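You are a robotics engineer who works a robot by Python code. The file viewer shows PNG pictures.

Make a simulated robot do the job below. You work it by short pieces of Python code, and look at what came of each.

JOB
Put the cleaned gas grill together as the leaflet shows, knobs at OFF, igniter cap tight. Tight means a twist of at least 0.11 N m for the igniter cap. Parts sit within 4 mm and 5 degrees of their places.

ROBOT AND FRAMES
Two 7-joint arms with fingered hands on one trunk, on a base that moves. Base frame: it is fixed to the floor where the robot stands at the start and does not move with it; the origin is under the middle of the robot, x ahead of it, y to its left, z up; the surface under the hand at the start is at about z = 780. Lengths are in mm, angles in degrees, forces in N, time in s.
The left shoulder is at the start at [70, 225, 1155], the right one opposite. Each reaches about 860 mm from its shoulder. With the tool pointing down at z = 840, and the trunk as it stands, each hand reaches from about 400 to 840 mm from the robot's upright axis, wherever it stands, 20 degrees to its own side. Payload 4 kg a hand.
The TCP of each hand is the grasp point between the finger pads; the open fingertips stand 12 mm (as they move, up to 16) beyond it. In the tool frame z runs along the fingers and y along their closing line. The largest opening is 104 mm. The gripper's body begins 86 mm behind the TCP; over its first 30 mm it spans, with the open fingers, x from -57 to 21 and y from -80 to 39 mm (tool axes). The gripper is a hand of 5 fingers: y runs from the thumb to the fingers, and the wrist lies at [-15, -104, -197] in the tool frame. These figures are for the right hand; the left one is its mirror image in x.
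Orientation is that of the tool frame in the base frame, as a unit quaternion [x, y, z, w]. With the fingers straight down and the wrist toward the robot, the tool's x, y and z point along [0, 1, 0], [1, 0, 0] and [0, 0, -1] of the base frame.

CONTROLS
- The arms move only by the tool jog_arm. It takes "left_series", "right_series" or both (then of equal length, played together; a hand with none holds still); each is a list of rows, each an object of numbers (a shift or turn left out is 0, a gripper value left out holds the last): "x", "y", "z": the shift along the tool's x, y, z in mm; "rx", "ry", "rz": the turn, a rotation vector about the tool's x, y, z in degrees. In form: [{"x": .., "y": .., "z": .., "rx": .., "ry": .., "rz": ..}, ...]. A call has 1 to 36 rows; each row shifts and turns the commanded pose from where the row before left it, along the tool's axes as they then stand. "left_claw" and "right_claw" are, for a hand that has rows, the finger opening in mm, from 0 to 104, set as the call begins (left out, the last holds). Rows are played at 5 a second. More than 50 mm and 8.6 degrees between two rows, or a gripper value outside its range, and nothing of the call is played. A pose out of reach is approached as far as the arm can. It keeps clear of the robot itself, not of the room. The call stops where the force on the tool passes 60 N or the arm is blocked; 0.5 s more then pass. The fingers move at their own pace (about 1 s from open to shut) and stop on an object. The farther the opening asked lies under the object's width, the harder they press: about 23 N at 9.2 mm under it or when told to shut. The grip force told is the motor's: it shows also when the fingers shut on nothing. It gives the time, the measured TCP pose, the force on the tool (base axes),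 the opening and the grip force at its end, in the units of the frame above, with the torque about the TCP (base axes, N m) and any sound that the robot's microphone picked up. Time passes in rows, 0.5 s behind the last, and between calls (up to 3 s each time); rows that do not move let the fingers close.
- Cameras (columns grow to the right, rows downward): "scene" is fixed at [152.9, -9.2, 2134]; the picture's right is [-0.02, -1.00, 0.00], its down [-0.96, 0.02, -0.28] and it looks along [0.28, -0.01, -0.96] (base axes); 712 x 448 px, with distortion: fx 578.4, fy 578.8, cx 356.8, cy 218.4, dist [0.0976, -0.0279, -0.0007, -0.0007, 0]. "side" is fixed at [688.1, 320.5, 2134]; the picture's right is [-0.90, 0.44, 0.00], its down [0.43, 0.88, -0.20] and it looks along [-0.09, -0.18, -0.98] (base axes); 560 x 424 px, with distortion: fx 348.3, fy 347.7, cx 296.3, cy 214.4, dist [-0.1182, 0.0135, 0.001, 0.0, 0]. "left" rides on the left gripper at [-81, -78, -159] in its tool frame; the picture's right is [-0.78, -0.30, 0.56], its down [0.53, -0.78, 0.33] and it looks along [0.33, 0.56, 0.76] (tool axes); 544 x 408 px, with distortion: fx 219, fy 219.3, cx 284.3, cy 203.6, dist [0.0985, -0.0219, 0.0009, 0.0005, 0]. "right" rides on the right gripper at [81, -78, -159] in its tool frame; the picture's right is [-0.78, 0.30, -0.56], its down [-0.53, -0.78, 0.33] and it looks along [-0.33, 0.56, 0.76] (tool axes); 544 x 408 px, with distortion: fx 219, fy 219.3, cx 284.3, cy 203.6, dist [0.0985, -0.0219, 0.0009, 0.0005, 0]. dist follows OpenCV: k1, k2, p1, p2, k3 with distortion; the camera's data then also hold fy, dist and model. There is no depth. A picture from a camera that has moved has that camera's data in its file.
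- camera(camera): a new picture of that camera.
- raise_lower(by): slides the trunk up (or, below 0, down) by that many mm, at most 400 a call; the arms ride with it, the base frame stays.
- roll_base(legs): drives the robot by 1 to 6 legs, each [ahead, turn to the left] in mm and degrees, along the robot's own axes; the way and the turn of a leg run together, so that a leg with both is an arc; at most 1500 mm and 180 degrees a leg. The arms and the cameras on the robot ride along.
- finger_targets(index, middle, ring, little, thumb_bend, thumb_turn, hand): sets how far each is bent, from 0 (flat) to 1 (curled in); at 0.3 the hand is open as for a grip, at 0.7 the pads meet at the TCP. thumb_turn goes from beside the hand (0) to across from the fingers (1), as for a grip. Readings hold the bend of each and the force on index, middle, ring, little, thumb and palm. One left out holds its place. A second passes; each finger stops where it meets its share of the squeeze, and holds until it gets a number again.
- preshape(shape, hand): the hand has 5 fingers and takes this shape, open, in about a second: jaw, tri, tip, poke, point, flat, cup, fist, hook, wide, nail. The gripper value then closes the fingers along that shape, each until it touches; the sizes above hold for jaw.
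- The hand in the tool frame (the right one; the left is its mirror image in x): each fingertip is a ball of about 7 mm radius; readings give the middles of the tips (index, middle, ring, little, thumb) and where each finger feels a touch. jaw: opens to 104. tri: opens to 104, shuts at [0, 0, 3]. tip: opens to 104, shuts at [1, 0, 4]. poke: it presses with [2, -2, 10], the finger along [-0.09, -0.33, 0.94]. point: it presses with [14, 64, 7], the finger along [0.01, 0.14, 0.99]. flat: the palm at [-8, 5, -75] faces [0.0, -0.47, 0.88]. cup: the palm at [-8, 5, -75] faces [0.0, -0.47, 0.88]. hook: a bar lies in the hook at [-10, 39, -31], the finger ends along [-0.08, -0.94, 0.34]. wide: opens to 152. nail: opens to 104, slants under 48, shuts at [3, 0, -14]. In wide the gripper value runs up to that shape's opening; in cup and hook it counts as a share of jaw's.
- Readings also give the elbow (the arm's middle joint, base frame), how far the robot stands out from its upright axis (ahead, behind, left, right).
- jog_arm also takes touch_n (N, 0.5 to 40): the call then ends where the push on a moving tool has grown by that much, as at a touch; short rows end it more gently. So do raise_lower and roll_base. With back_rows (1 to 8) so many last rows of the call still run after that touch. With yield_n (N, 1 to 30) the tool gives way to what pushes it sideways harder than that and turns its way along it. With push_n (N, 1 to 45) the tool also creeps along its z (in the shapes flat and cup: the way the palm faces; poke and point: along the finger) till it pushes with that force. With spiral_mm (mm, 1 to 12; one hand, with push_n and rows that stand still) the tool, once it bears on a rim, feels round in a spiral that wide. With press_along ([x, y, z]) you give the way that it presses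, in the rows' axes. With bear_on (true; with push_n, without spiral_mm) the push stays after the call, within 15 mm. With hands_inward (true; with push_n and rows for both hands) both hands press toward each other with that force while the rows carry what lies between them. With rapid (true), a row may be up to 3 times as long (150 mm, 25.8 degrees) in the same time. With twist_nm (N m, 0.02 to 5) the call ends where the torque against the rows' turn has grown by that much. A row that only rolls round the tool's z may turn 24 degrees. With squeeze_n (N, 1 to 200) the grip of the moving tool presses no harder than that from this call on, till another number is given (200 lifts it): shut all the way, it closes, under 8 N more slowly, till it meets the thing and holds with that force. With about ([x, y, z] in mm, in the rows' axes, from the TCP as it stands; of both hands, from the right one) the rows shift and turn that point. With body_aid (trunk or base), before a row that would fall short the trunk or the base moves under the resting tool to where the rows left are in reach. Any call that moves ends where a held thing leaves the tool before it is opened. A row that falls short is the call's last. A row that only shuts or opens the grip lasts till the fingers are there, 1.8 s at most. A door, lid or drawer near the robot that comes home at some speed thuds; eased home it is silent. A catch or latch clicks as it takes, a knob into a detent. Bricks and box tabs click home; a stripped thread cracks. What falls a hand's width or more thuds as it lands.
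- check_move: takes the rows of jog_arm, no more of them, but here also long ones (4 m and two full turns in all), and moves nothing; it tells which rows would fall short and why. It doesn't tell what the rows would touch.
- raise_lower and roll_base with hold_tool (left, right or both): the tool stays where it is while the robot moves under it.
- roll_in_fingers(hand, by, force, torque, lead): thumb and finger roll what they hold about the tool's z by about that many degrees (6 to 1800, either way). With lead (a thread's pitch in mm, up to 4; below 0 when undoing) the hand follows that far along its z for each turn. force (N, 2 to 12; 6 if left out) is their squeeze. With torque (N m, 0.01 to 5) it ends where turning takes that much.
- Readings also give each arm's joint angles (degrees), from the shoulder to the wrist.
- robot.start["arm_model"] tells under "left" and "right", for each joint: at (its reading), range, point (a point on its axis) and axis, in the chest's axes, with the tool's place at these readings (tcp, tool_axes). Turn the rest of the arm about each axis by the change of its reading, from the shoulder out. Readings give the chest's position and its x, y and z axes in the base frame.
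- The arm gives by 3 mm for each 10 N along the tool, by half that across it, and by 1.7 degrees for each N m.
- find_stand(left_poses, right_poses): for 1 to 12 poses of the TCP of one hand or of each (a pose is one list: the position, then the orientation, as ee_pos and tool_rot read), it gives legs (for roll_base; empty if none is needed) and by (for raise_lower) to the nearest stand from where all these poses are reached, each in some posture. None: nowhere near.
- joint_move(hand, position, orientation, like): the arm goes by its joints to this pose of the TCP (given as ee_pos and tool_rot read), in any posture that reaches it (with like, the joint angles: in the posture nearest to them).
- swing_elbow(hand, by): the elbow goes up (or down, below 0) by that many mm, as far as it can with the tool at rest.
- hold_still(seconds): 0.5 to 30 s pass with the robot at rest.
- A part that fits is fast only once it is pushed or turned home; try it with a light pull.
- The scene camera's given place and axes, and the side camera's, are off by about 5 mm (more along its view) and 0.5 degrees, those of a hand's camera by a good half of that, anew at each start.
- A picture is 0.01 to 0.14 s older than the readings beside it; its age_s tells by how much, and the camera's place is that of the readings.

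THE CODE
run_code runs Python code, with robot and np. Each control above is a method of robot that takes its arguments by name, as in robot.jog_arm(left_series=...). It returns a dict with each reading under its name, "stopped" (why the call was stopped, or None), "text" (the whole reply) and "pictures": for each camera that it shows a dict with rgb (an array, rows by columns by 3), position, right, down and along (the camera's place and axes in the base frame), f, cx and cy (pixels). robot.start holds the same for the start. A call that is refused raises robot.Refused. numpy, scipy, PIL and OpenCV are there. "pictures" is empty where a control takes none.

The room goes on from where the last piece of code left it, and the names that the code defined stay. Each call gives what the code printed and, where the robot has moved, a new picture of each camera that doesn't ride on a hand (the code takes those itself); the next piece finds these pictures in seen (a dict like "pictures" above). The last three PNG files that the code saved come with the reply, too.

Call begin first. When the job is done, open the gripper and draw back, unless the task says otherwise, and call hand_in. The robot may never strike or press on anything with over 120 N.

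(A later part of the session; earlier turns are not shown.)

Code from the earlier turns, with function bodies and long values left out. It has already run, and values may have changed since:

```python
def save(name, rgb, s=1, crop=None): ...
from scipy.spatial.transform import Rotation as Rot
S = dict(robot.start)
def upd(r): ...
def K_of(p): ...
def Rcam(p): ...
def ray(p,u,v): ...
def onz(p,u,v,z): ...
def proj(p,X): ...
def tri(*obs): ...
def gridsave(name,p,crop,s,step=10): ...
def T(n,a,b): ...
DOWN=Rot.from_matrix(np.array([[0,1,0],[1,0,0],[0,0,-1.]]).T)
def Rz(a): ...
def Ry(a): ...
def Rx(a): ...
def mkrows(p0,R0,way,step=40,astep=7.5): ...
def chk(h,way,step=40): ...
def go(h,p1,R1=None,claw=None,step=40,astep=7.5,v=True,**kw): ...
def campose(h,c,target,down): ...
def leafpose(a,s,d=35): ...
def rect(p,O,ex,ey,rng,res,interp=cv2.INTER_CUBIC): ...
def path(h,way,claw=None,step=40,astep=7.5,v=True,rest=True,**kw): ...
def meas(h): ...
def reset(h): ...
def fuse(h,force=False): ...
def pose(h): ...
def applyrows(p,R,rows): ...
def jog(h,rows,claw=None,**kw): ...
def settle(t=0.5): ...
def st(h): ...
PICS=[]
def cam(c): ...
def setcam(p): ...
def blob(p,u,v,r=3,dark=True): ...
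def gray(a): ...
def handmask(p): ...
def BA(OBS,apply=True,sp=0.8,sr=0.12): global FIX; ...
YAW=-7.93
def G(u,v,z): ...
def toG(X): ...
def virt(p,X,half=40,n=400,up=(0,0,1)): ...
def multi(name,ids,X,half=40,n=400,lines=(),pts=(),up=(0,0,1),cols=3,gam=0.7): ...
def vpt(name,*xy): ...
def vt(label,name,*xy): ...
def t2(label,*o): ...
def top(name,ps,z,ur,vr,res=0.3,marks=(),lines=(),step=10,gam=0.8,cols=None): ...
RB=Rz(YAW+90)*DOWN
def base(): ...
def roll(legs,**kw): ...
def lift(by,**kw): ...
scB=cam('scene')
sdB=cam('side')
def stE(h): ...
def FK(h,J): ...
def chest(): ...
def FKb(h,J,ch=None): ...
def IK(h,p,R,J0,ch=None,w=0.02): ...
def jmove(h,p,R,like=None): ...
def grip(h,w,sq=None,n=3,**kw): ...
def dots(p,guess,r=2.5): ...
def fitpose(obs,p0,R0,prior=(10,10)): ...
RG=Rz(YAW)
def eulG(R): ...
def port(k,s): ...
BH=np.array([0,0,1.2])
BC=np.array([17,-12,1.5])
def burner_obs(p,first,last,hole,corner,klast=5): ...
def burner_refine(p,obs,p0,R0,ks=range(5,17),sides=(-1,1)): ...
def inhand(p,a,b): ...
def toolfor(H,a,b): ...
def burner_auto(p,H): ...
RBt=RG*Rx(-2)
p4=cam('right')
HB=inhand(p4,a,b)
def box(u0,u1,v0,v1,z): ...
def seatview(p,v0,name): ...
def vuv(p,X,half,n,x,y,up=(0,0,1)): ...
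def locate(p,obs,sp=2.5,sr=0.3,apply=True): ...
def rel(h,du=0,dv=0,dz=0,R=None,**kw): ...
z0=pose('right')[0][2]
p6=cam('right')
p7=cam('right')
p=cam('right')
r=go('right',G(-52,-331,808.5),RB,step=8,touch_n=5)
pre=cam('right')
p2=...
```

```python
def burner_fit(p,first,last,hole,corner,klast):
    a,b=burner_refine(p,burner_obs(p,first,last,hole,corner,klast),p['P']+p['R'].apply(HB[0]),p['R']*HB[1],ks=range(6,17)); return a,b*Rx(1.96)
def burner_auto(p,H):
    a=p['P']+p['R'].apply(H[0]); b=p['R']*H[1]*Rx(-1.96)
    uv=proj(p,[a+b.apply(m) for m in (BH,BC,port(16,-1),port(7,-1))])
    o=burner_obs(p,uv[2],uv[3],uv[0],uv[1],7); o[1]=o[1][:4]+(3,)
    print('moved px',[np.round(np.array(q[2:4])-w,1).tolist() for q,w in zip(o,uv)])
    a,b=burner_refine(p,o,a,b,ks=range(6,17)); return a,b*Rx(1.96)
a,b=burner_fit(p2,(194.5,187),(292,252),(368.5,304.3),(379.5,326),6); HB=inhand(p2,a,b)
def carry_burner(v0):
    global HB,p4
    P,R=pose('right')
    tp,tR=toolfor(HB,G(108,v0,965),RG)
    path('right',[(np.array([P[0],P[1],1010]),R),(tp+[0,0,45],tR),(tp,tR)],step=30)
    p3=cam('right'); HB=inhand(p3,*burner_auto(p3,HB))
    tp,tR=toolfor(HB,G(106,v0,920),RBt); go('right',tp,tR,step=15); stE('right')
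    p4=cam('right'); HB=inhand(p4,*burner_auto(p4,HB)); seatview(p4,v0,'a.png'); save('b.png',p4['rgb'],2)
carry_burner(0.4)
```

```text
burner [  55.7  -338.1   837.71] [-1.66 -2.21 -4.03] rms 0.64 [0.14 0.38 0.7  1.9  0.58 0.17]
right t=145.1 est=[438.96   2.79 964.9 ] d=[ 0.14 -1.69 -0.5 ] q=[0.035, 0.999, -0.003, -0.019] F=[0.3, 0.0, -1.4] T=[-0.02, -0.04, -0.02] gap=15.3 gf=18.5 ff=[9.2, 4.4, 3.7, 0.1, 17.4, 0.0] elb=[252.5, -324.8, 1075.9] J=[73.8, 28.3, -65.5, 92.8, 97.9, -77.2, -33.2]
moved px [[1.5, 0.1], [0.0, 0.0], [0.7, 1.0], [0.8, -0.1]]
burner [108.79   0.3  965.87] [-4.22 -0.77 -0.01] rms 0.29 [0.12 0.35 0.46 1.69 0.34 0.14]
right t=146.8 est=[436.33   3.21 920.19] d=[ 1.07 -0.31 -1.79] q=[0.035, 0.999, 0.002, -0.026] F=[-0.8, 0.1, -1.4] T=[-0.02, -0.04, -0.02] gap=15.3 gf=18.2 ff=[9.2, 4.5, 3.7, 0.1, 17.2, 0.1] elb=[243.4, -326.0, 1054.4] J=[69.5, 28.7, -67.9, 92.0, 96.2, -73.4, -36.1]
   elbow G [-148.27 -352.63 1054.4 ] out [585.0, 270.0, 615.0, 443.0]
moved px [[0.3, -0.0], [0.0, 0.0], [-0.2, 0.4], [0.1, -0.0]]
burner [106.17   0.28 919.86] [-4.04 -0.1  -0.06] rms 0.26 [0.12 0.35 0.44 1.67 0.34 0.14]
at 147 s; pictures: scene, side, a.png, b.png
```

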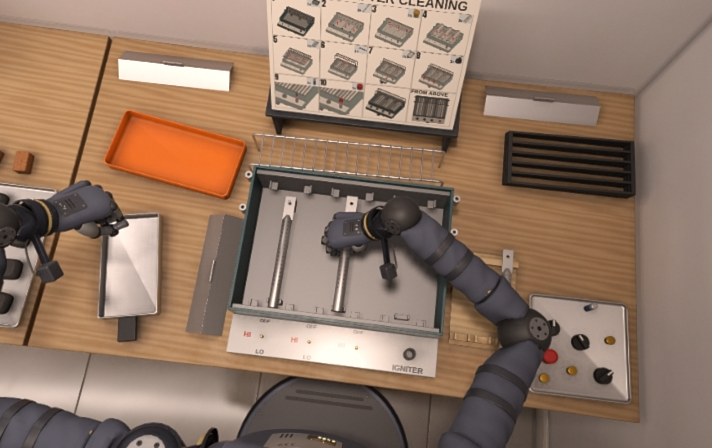

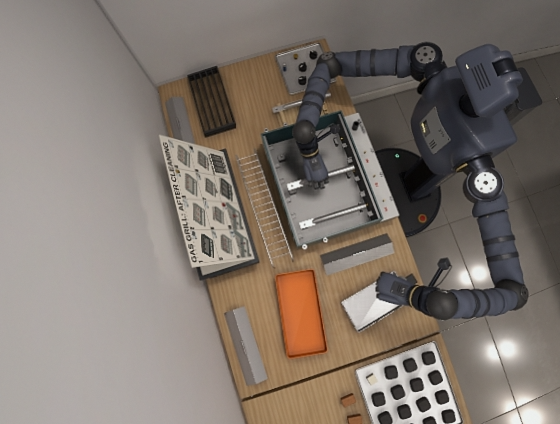

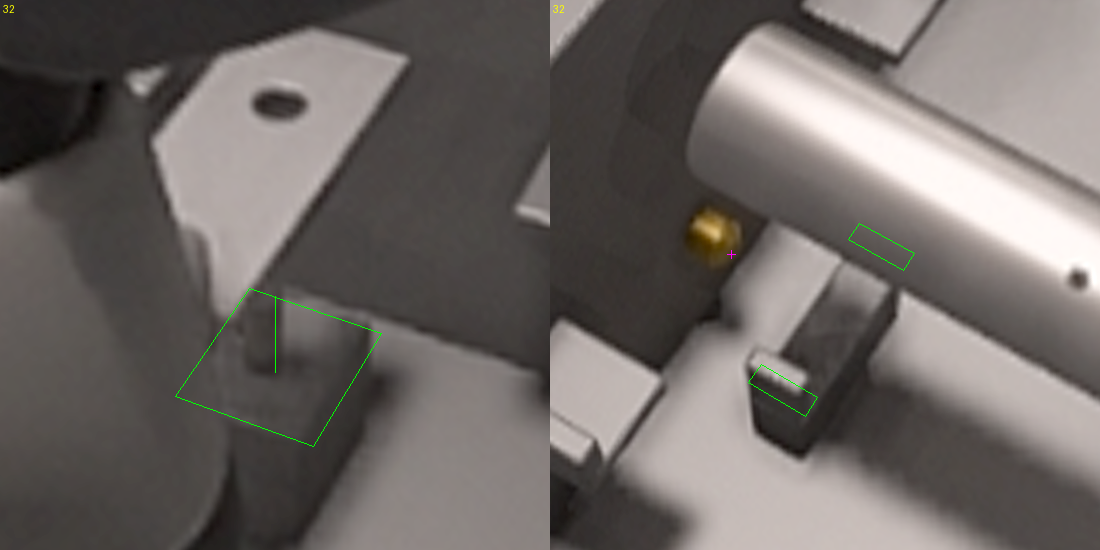

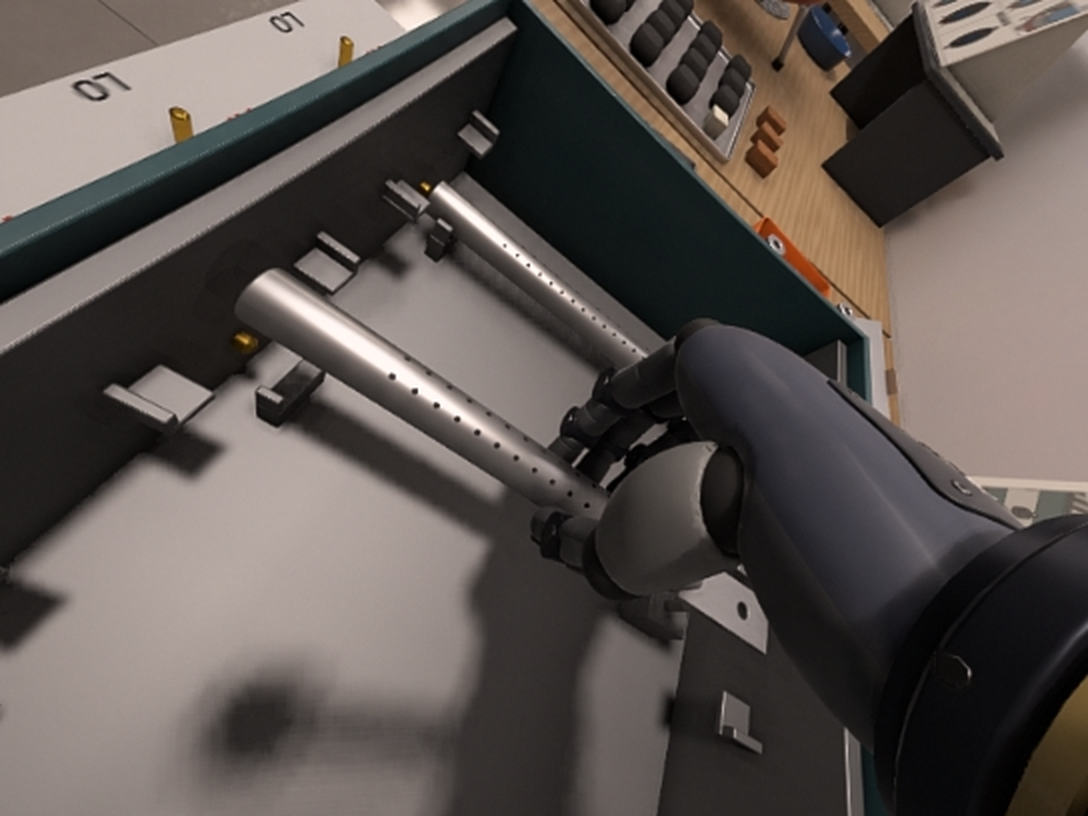

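```python
def seat_obs(p,v0,stop,sbase,pc,lip,brf,brb):
    return [(G(105,v0,885.5),*vuv(p,G(105,v0,890),40,550,*stop),0.6),(G(105,v0,869),*vuv(p,G(105,v0,890),40,550,*sbase),0.6),
    (G(119.5,v0-11.5,869),*vuv(p,G(105,v0,890),40,550,*pc),0.6),(G(-118.5,v0-14.2,872.3),*vuv(p,G(-120,v0,885),40,550,lip[0]-550,lip[1]),0.5),
    (G(-133.6,v0-45.5,902.6),brf[0]/2-.25,brf[1]/2-.25,0.8),(G(134.3,v0-45.7,903),brb[0]/2-.25,brb[1]/2-.25,1)]
def lower_burner(q,v0):
    X=toG(q['P']+q['R'].apply(HB[0])); print('hole',X,eulG(q['R']*HB[1]))
    z0=pose('right')[0][2]
    rel('right',105.3-X[0],v0-X[1],-15,step=10,v=False); rel('right',0,0,891-(X[2]-15),step=6,v=False)
    for k in range(2):
        left=X[2]-(z0-pose('right')[0][2])-868
        r=rel('right',0,0,-left,step=2,touch_n=5); print('hole z',X[2]-(z0-pose('right')[0][2]))
        break
    p6=cam('right'); seatview(p6,v0,'a.png'); burner_auto(p6,HB)
obs=seat_obs(p4,0.4,(264,295),(263,367),(372,330),(778,371),(141,404),(741,738))+[(G(60,226.4,955),776/2-.25,243/2-.25,0.8),(G(-143,211.6,944),518/2-.25,27/2-.25,1),(G(-197.5,51,909),179/2-.25,112/2-.25,1)]
q4=locate(p4,obs); lower_burner(q4,0.4)
```

```text
shift G [ 1.72 -1.28 -1.39] rot [-0.01  0.05 -0.06] sd [0.42 0.3  0.43 0.19 0.21 0.13] res [[0.1, -0.4], [-0.4, -0.2], [-0.2, -0.5], [-0.1, 0.7], [-0.4, -0.2], [1.5, 0.7], [0.3, 0.8], [0.2, -0.3], [2.4, -0.1]]
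hole [107.89  -1.13 918.37] [-2.09 -0.04 -0.12]
right t=152.7 est=[434.13   5.04 870.1 ] d=[0.07 0.56 2.3 ] q=[0.034, 0.999, 0.002, -0.027] F=[0.6, 1.4, 2.2] T=[0.03, -0.04, 0.04] gap=15.8 gf=18.0 ff=[9.6, 4.6, 4.0, 0.0, 16.8, 0.0] elb=[236.7, -319.8, 1031.6] J=[64.8, 28.5, -69.4, 90.9, 93.1, -69.9, -39.0]
hole z 868.2798499072084
moved px [[1.7, 0.3], [0.0, 0.0], [-0.5, 0.9], [0.3, 0.4]]
burner [103.91   1.59 871.43] [-3.29 -0.59 -0.01] rms 0.25 [0.11 0.34 0.44 1.68 0.34 0.14]
at 153 s; pictures: scene, side, a.png
```

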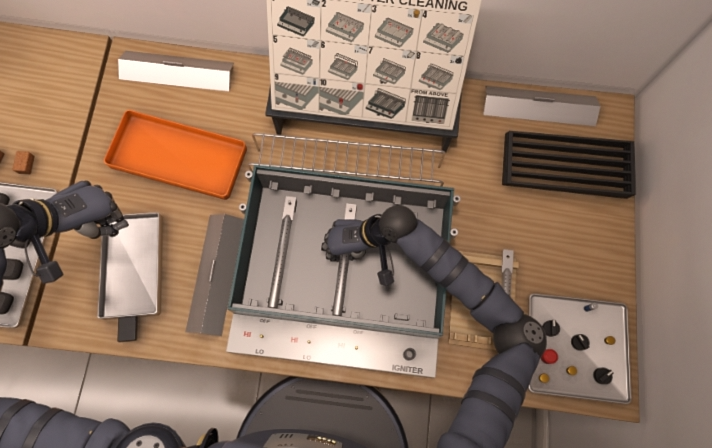

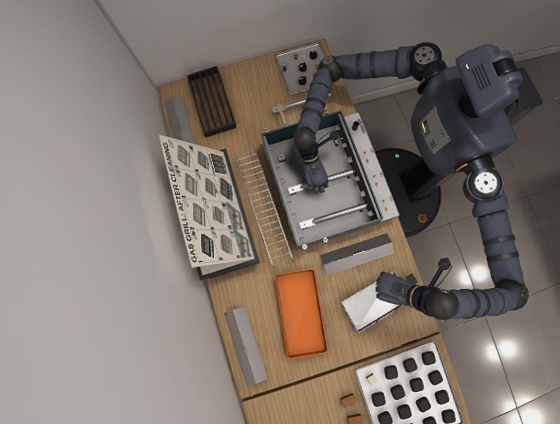

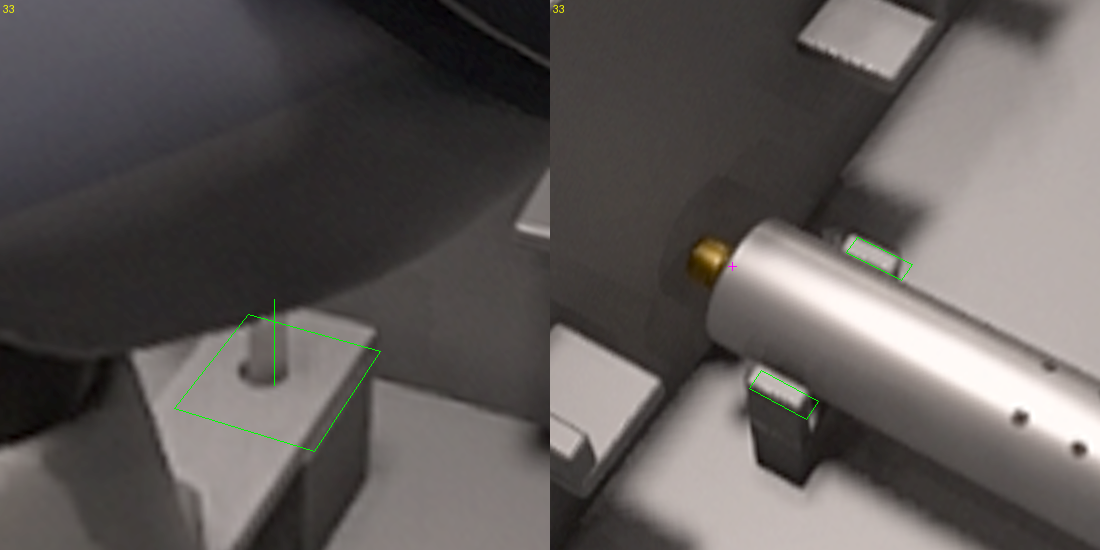

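```python
grip('right',38)
rel('right',0,0,50,step=15,v=False)
def Gr(rx=0,ry=0,rz=0): return RG*Rot.from_euler('xyz',[rx,ry,rz],degrees=True)*RG.inv()
RB3=Gr(rx=-10)*RB
path('right',[(G(-3,0,1010),RB),(G(-52,-376.5,1010),RB3),(G(-52,-376.5,880),RB3)],claw=36); stE('right')
p=cam('right'); top('b.png',[p],807,(-200,90),(-420,-300),0.27,marks=[(58,-283.4),(58,-329.4),(58,-375.5)])
```

```text
right t=155.0 est=[434.11   5.08 870.23] d=[-0.21  0.42  1.17] q=[0.035, 0.999, 0.002, -0.028] F=[0.2, 0.4, -1.0] T=[0.02, 0.01, 0.0] gap=36.4 gf=0.1 ff=[0.0, 0.1, 0.0, 0.0, 0.0, 0.0] elb=[236.7, -319.8, 1031.6] J=[64.8, 28.5, -69.4, 90.8, 93.1, -69.9, -39.0]
   tips [[7.1, 26.0, 4.3], [-11.3, 26.0, 4.3], [-27.1, 25.7, -0.1], [-41.7, 28.7, -11.2], [0.2, -27.7, 2.5]]
right t=161.1 est=[ 335.51 -363.01  880.19] d=[ 0.69 -0.99  1.91] q=[0.068, 0.994, -0.088, -0.006] F=[0.2, -0.8, -0.3] T=[0.0, 0.02, 0.01] gap=35.5 gf=0.1 ff=[0.1, 0.0, 0.0, 0.0, 0.0, 0.1] elb=[34.6, -470.5, 1105.7] J=[58.2, 74.8, -61.5, 94.8, 107.8, -80.5, -74.6]
   elbow G [-335.14 -524.55 1105.7 ] out [511.0, 270.0, 615.0, 605.0]
at 161 s; pictures: scene, side, b.png
```

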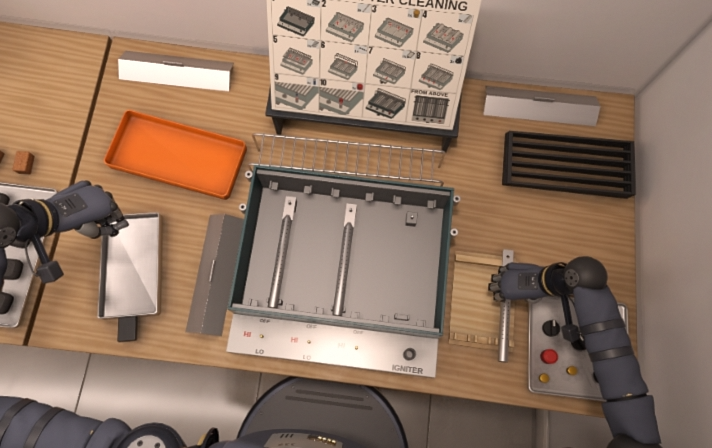

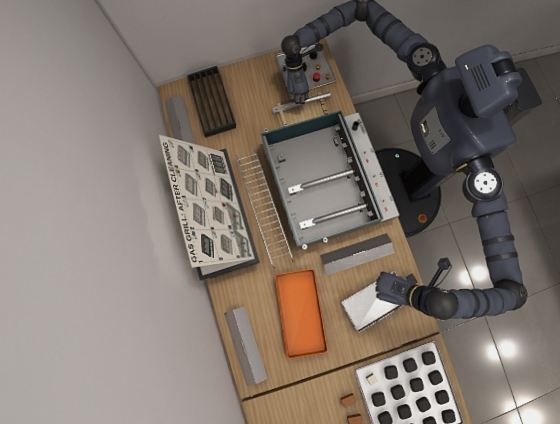

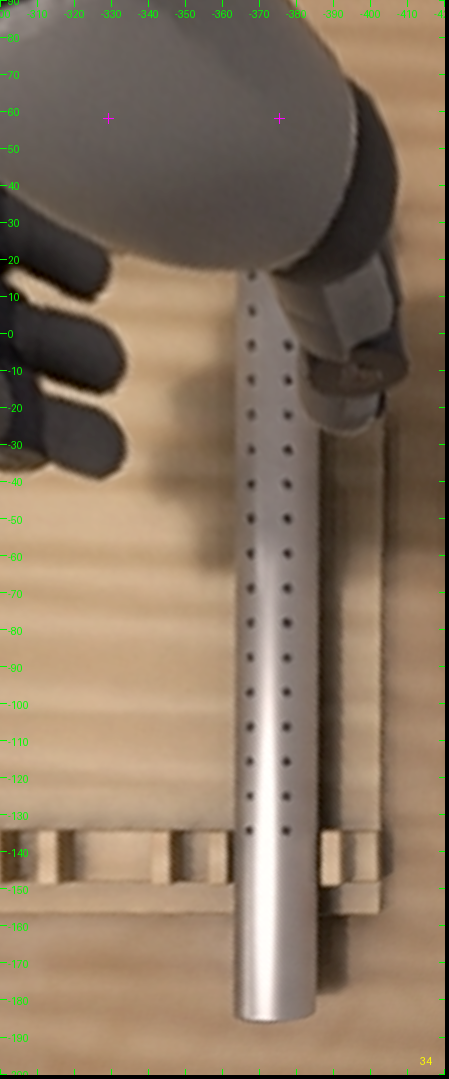

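```python
go('right',G(-51,-374.5,835),RB3,step=25,v=False)
r=go('right',G(-51,-374.5,808.5),RB3,step=8,touch_n=5)
pre=cam('right')
if not r['stopped']:
    grip('right',0,18)
    rel('right',0,0,26,step=8); p2=cam('right'); gridsave('b.png',p2,(100,120,400,340),4)
```

```text
right t=164.3 est=[ 336.77 -361.14  808.43] d=[ 0.63 -0.66 -0.73] q=[0.068, 0.994, -0.087, -0.006] F=[0.3, 0.5, 1.2] T=[-0.02, 0.0, -0.02] gap=35.5 gf=0.1 ff=[0.1, 0.0, 0.1, 0.1, 0.0, 0.0] elb=[41.6, -460.2, 1081.9] J=[51.1, 71.7, -63.8, 91.0, 105.2, -72.4, -79.2]
right t=166.6 est=[ 336.77 -361.14  808.43] d=[ 0.33 -0.96 -0.73] q=[0.068, 0.994, -0.087, -0.007] F=[-0.9, -0.8, 0.0] T=[-0.02, 0.02, 0.09] gap=14.0 gf=17.8 ff=[10.6, 4.2, 2.9, 0.0, 18.3, 0.0] elb=[40.9, -465.6, 1082.8] J=[51.1, 71.7, -63.8, 91.0, 105.2, -72.5, -79.3]
   tips [[4.3, 13.6, 3.6], [-11.1, 15.2, 4.7], [-27.6, 12.8, -0.2], [-42.8, 9.7, -12.1], [0.2, -18.2, 2.9]]
right t=168.3 est=[ 336.79 -361.13  834.34] d=[ 0.21  0.03 -1.04] q=[0.069, 0.994, -0.088, -0.007] F=[0.4, 0.3, -1.1] T=[0.01, -0.05, 0.03] gap=13.9 gf=18.0 ff=[11.3, 4.4, 3.3, 0.0, 18.4, 0.1] elb=[37.1, -461.4, 1094.7] J=[54.7, 73.3, -64.9, 92.8, 106.5, -74.5, -77.7]
at 168 s; pictures: scene, side, b.png
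```

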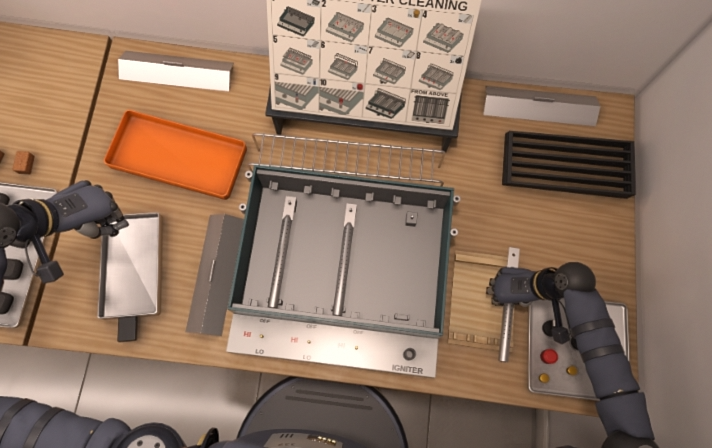

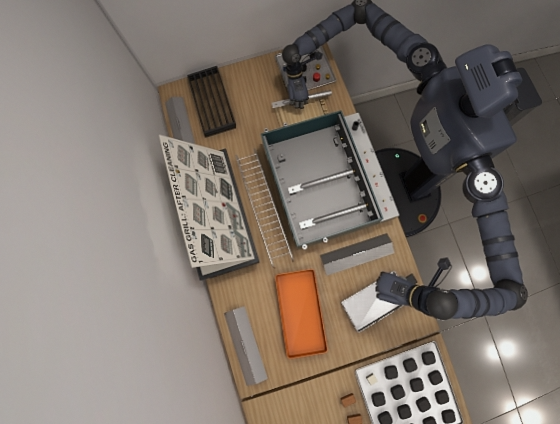

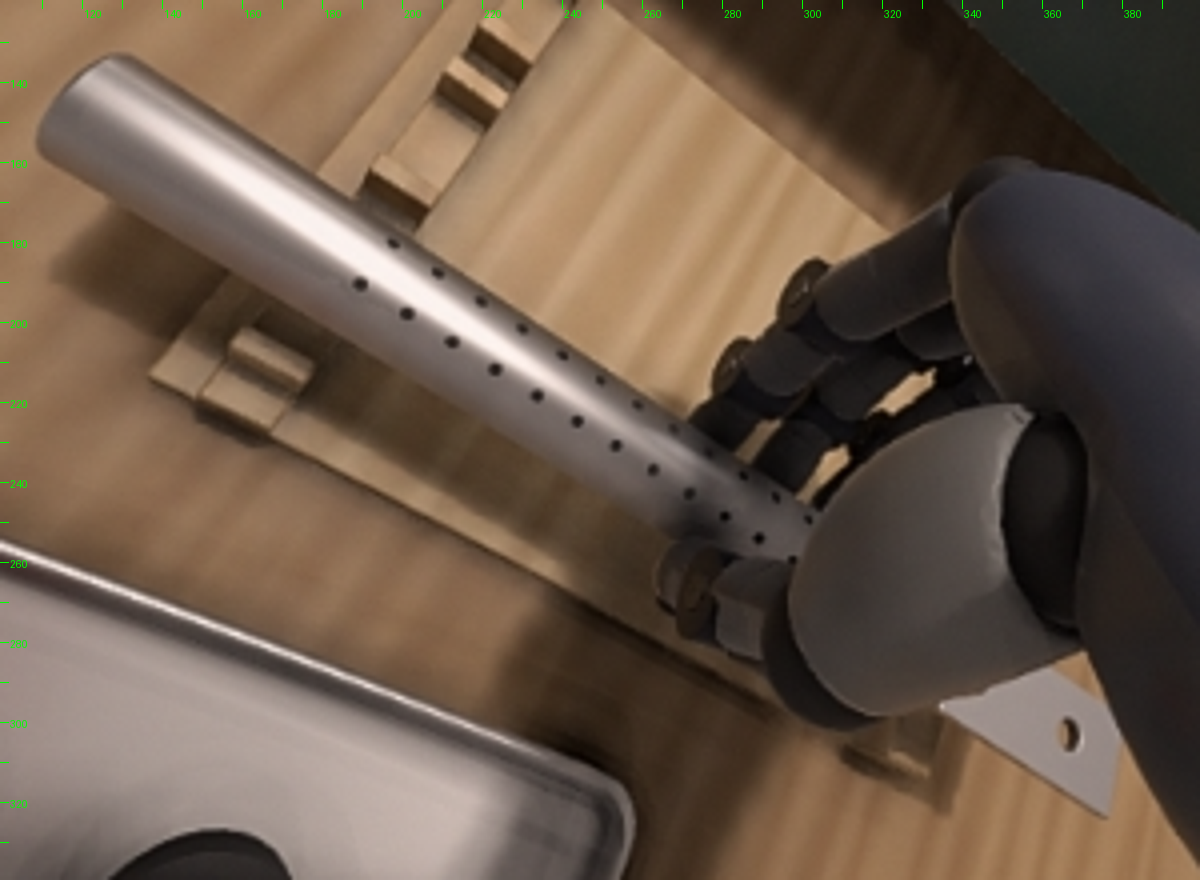

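```python
HB=(HB[0],HB[1]*Rx(10))
a,b=burner_fit(p2,(189.3,190.2),(289,253.8),(366.2,302.8),(375.8,323.6),6); HB=inhand(p2,a,b)
carry_burner(-140.1)
```

```text
burner [  55.51 -380.15  837.85] [-5.27 -2.31 -2.44] rms 0.73 [0.15 0.4  0.96 2.47 0.76 0.13]
right t=172.7 est=[ 421.18 -135.12  965.85] d=[1.52 0.12 0.05] q=[0.046, 0.997, -0.057, -0.02] F=[0.0, 0.0, -2.6] T=[0.02, -0.03, -0.02] gap=13.2 gf=18.0 ff=[10.4, 4.2, 2.8, 0.0, 17.6, 0.0] elb=[192.5, -395.2, 1089.0] J=[73.7, 44.5, -63.1, 96.4, 102.2, -85.1, -42.2]
moved px [[3.2, -1.1], [0.0, 0.0], [-1.1, 2.7], [0.6, -0.1]]
burner [ 108.59 -138.74  967.87] [-5.81 -1.66  0.89] rms 0.45 [0.12 0.39 0.51 1.96 0.37 0.13]
right t=174.2 est=[ 418.54 -134.62  921.08] d=[-1.54 -1.68 -0.58] q=[0.052, 0.997, -0.038, -0.036] F=[0.7, 0.1, -1.4] T=[-0.01, 0.01, 0.01] gap=13.2 gf=17.9 ff=[10.5, 4.3, 2.9, 0.1, 17.6, 0.0] elb=[181.3, -396.3, 1066.8] J=[67.9, 45.4, -63.6, 95.8, 101.2, -81.2, -44.9]
   elbow G [-200.08 -430.82 1066.8 ] out [583.0, 270.0, 615.0, 526.0]
moved px [[0.3, -0.4], [0.0, 0.0], [-0.4, 0.7], [0.2, 0.0]]
burner [ 105.97 -140.1   919.93] [-4.17 -0.03  0.09] rms 0.37 [0.12 0.43 0.48 1.98 0.37 0.15]
at 174 s; pictures: scene, side, a.png, b.png
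```

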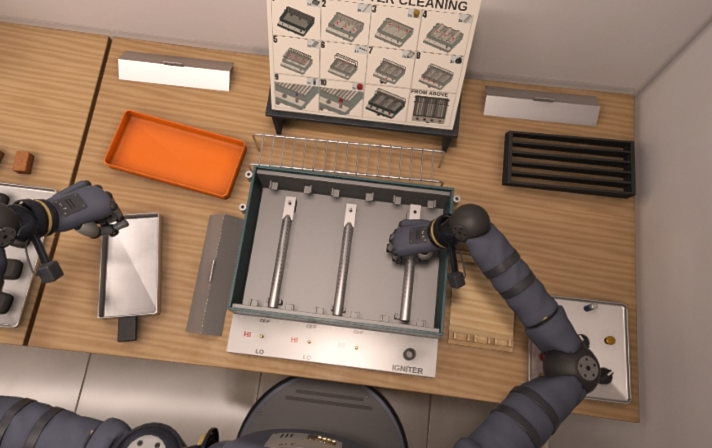

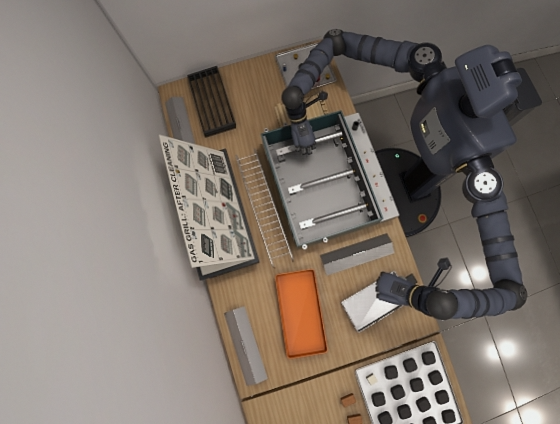

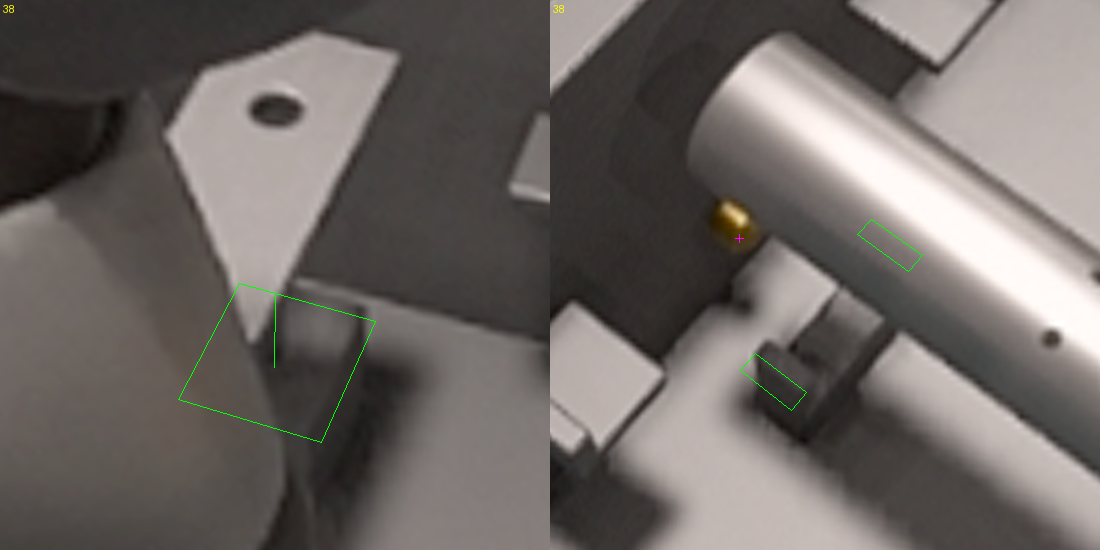

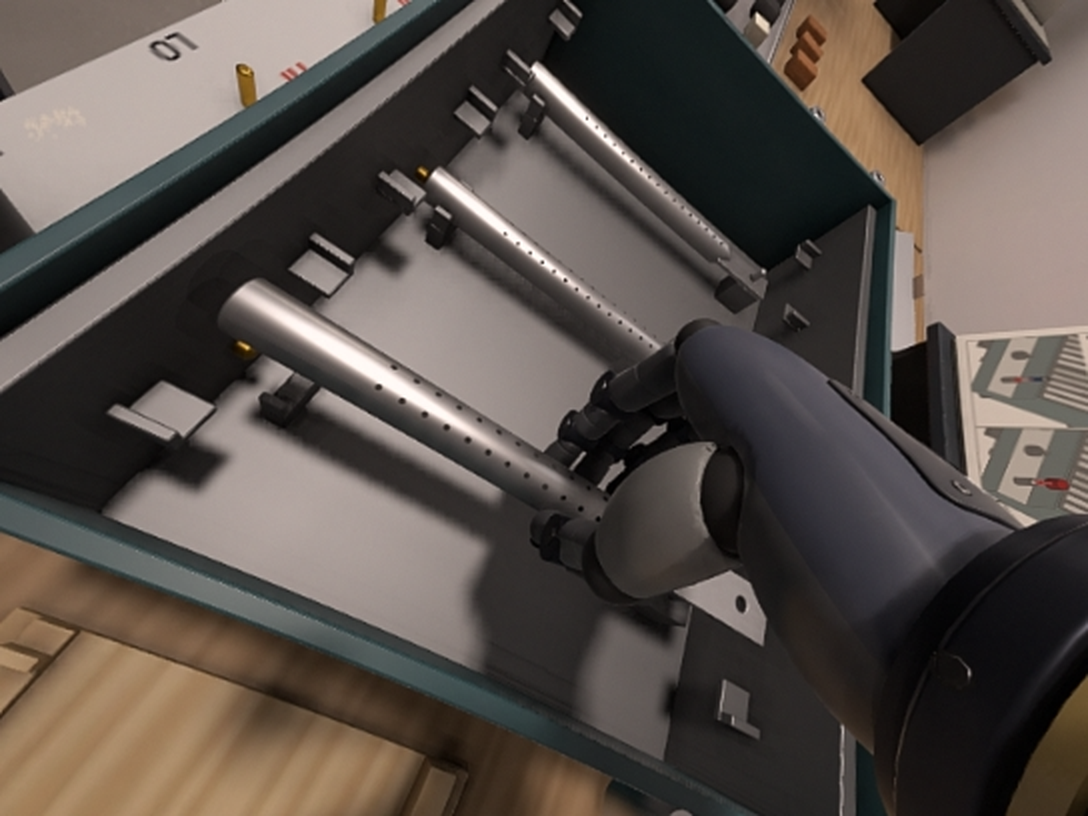

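```python
v0=-140.1
obs=seat_obs(p4,v0,(265,290),(265,360),(367,312),(783,365),(142,424),(739,727)); obs[0]=obs[0][:3]+(1.5,)
obs+=[(G(105.2,141.1,885),763/2-.25,272/2-.25,0.8),(G(152.3,213.2,954.8),887/2-.25,205/2-.25,1),(G(-197.8,-48.4,909.4),245/2-.25,69/2-.25,1),(G(-133.6,v0+45.8,902.6),332/2-.25,249/2-.25,0.8)]
q4=locate(p4,obs); seatview(q4,v0,'b.png'); lower_burner(q4,v0)
```

```text
shift G [-0.11 -1.94 -0.69] rot [0.17 0.01 0.07] sd [0.44 0.35 0.54 0.23 0.22 0.13] res [[0.1, -0.1], [-0.2, 0.0], [-0.5, -0.1], [-0.1, 1.0], [-0.1, -0.6], [1.0, -0.2], [-0.7, 0.4], [1.5, -1.6], [1.1, -0.9], [-0.0, 0.5]]
hole [ 105.85 -141.91  919.23] [-2.05 -0.02  0.16]
STOPPED stopped in row 12 (right hand): the force on the tool changed by as much as was asked; the commanded pose now lies on the row's line, as far along as the tool got
right t=180.5 est=[ 418.17 -132.79  871.5 ] d=[-0.67 -0.91  0.  ] q=[0.051, 0.997, -0.039, -0.036] F=[-0.5, -0.4, -0.3] T=[-0.01, -0.04, 0.02] gap=13.7 gf=18.5 ff=[11.2, 4.4, 2.3, 0.0, 18.7, 0.0] elb=[177.9, -392.2, 1050.0] J=[63.2, 44.6, -64.9, 94.4, 98.0, -77.2, -47.8]
hole z 869.6509988416925
moved px [[1.0, 0.5], [0.0, 0.0], [-0.6, 0.9], [0.2, 0.3]]
burner [ 105.38 -138.84  871.42] [-3.48 -0.37 -0.03] rms 0.36 [0.11 0.37 0.5  1.94 0.38 0.13]
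at 181 s; pictures: scene, side, b.png, a.png
```

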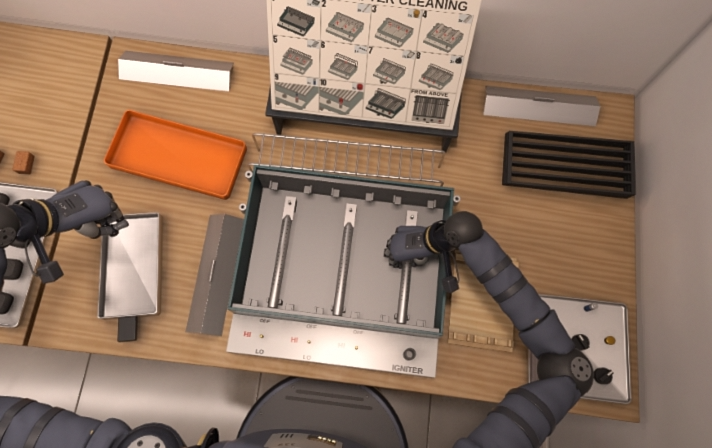

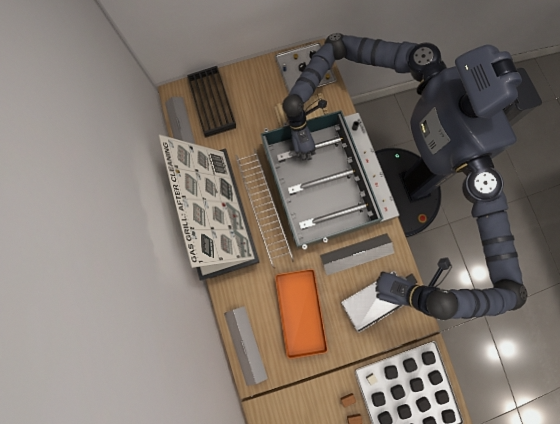

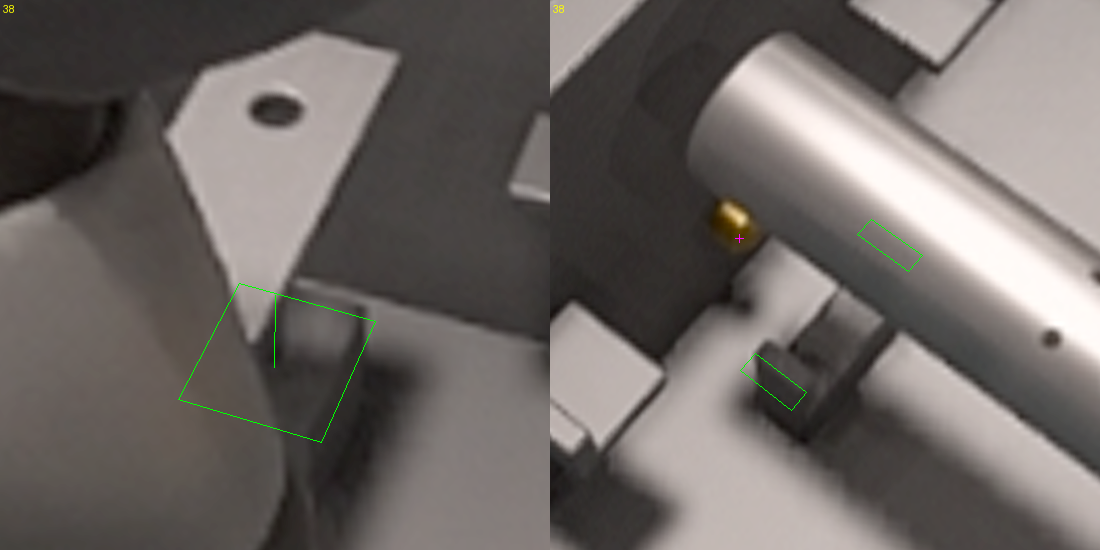

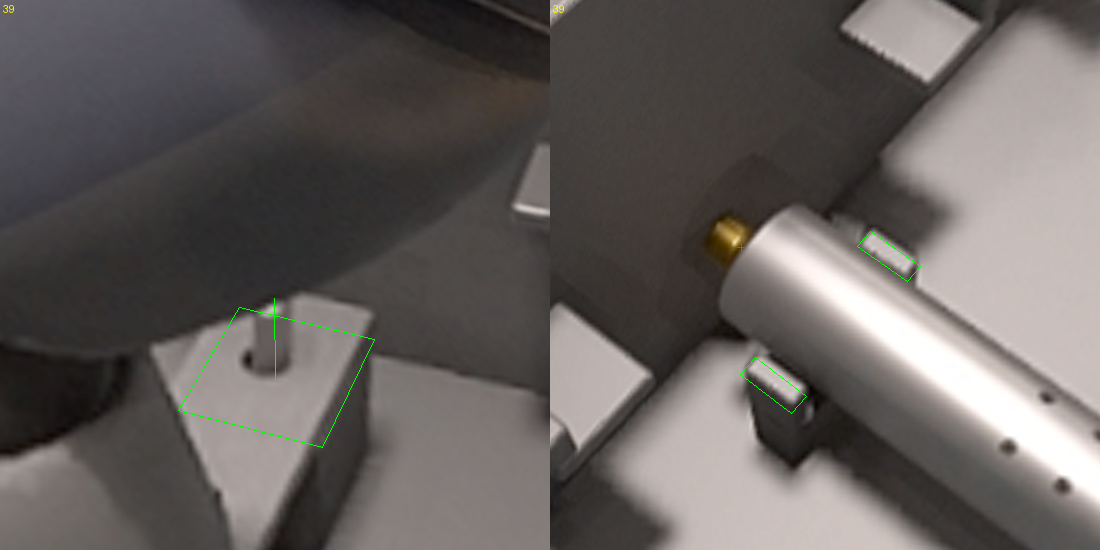

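```python
grip('right',34)
rel('right',0,5,60,step=15,v=False)
go('right',G(-3,-135,1020),RB)
upd(robot.preshape(shape='tip',hand='right')); settle(); print(S['right_fingertips'],S['right_bend'])
def RR(yaw): return Rz(YAW+yaw)*DOWN
TP=[]
for tp,R in [(G(-40,-440,980),RR(75)),(G(-90,-480,930),RR(40))]:
    t=chk('right',[(tp,R)]); print(t[:200])
    if t.startswith('every'):
        go('right',tp,R); stE('right'); TP.append(cam('right')); save('abc'[len(TP)-1]+'.png',TP[-1]['rgb'],2); print(TP[-1]['id'])
```

```text
right t=182.6 est=[ 418.17 -132.79  871.5 ] d=[-0.57 -0.81 -0.1 ] q=[0.051, 0.997, -0.039, -0.036] F=[0.9, -0.8, -0.6] T=[0.02, 0.01, 0.02] gap=34.8 gf=0.0 ff=[0.0, 0.1, 0.0, 0.0, 0.0, 0.0] elb=[177.9, -392.2, 1050.0] J=[63.1, 44.6, -64.9, 94.4, 98.0, -77.2, -47.8]
   tips [[5.9, 23.4, 3.6], [-11.4, 23.4, 3.6], [-28.6, 24.9, -0.2], [-42.8, 26.2, -12.0], [-0.1, -26.6, 3.4]]
right t=186.1 est=[ 417.27 -130.68 1019.82] d=[-0.27 -1.32 -0.32] q=[0.07, 0.998, 0.0, 0.0] F=[0.0, 0.1, -0.6] T=[0.01, 0.0, -0.03] gap=34.8 gf=0.1 ff=[0.0, 0.1, 0.1, 0.1, 0.1, 0.1] elb=[182.1, -402.7, 1098.9] J=[74.5, 46.8, -56.8, 99.1, 106.3, -84.4, -38.7]
[[-0.4, 57.1, 2.9], [-9.9, -4.9, -47.6], [-24.5, -7.5, -54.4], [-35.7, -9.5, -61.6], [0.2, -58.9, 2.1]] [0.31, 0.93, 0.95, 0.96, 0.34, 0.97]
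every row is in reach
right fingertips at the last pose, as now bent (base frame): [[360.0, -375.0, 977.0], [345.0, -434.0, 1027.0], [358.0, -443.0, 1035.0], [368.0, -449.0, 1041.0], [315.0, -482.0, 9
right t=190.2 est=[ 338.27 -427.26  979.97] d=[-2.37  1.66 -0.07] q=[0.199, 0.98, 0.001, 0.0] F=[-0.1, -0.7, -1.0] T=[0.03, 0.02, 0.01] gap=96.9 gf=0.0 ff=[0.1, 0.0, 0.1, 0.1, 0.0, 0.0] elb=[6.3, -474.4, 1124.6] J=[59.0, 80.0, -48.6, 83.8, 119.0, -88.4, -71.0]
   elbow G [-362.63 -532.32 1124.6 ] out [523.0, 270.0, 615.0, 616.0]
40
every row is in reach
right fingertips at the last pose, as now bent (base frame): [[332.0, -430.0, 927.0], [285.0, -470.0, 977.0], [291.0, -485.0, 985.0], [296.0, -495.0, 992.0], [233.0, -492.0, 928.
right t=192.8 est=[ 283.58 -460.13  930.23] d=[0.32 0.53 0.87] q=[0.483, 0.875, 0.0, 0.0] F=[-0.1, 0.0, -0.3] T=[0.02, -0.01, 0.0] gap=96.9 gf=0.1 ff=[0.0, 0.1, 0.0, 0.0, 0.0, 0.1] elb=[-93.3, -462.0, 1193.1] J=[48.0, 102.3, -59.8, 99.9, 126.4, -52.2, -54.3]
   elbow G [-462.99 -533.78 1193.1 ] out [509.0, 270.0, 615.0, 633.0]
41
at 193 s; pictures: scene, side, a.png, b.png
```

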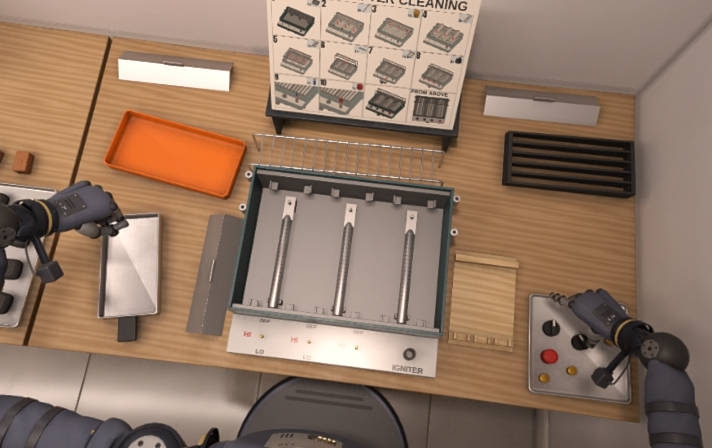

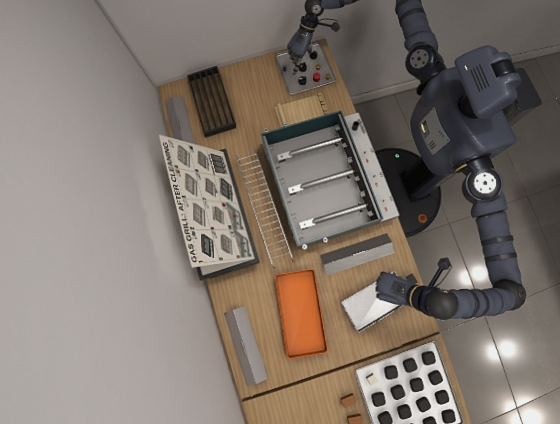

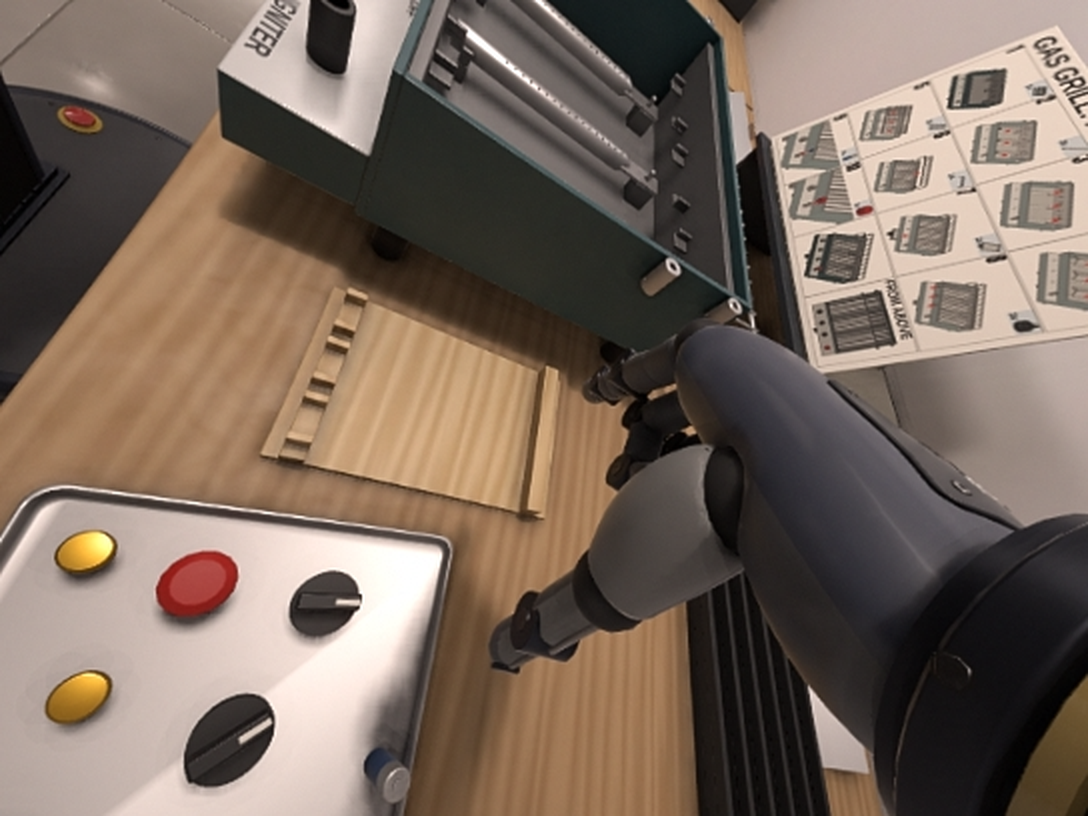

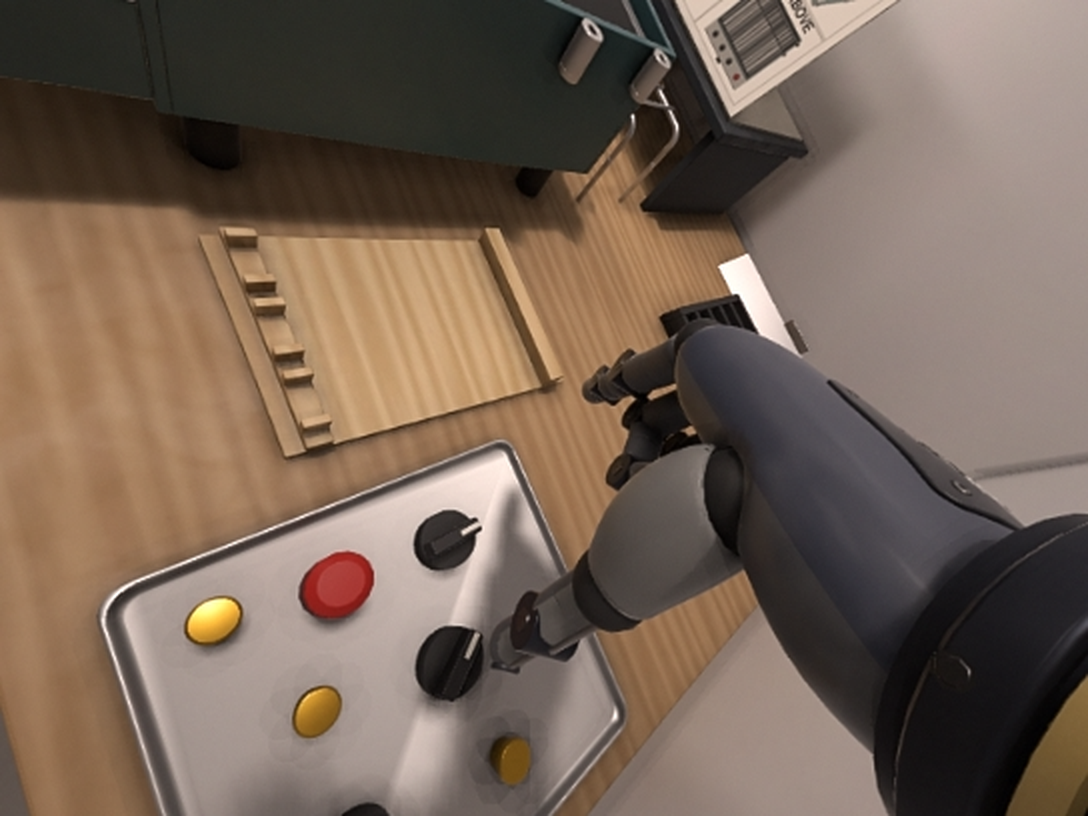

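```python
sB=scB['id'];dB=sdB['id']
def t1(label,*o):
    X,e=tri(*[(PICS[i],x,y) for i,x,y in o]); print(label,'G',toG(X),e); return X
h=lambda i,x,y:(i,x/2-.25,y/2-.25)
cA=t1('capA',h(40,85,551),h(41,213,620),(sB,543.5,377.7),h(5,765,12))
cB=t1('capB',h(40,78,697),h(41,317,711),(sB,571.2,370))
cC=t1('capC',h(41,514,762),(sB,610.3,339.5),(dB,295,56.3))
cR=t1('red',h(40,196,584),h(41,338,587),(sB,549.5,355.7),h(5,722,30))
t1('knob1 tip',h(40,361,602),h(41,481,525)); t1('knob2 tip',h(40,271,722),h(41,477,632))
t1('bat top',h(40,394,783),(sB,593.3,305.7))
multi('a.png',[3,5,40,41,sB,dB],G(-170,-490,800),90,400)
multi('b.png',[3,5,41],cA-[0,0,10],30,400)
top('c.png',[40,41,sB],808,(-270,-30),(-660,-420),0.6)
```

```text
capA G [-204.25 -468.14  801.89] [1.5, 1.2, 1.5, 0.9]
capB G [-179.89 -530.24  790.81] [0.3, 0.4, 0.8]
capC G [-102.12 -614.2   793.16] [1.8, 0.7, 2.1]
red G [-157.48 -479.15  808.56] [2.0, 1.1, 2.6, 2.0]
knob1 tip G [ -74.47 -483.97  809.18] [0.8, 0.8]
knob2 tip G [ -99.26 -541.39  802.63] [0.4, 0.4]
bat top G [ -35.48 -565.57  826.14] [1.2, 1.2]
at 193 s; pictures: a.png, b.png, c.png
```

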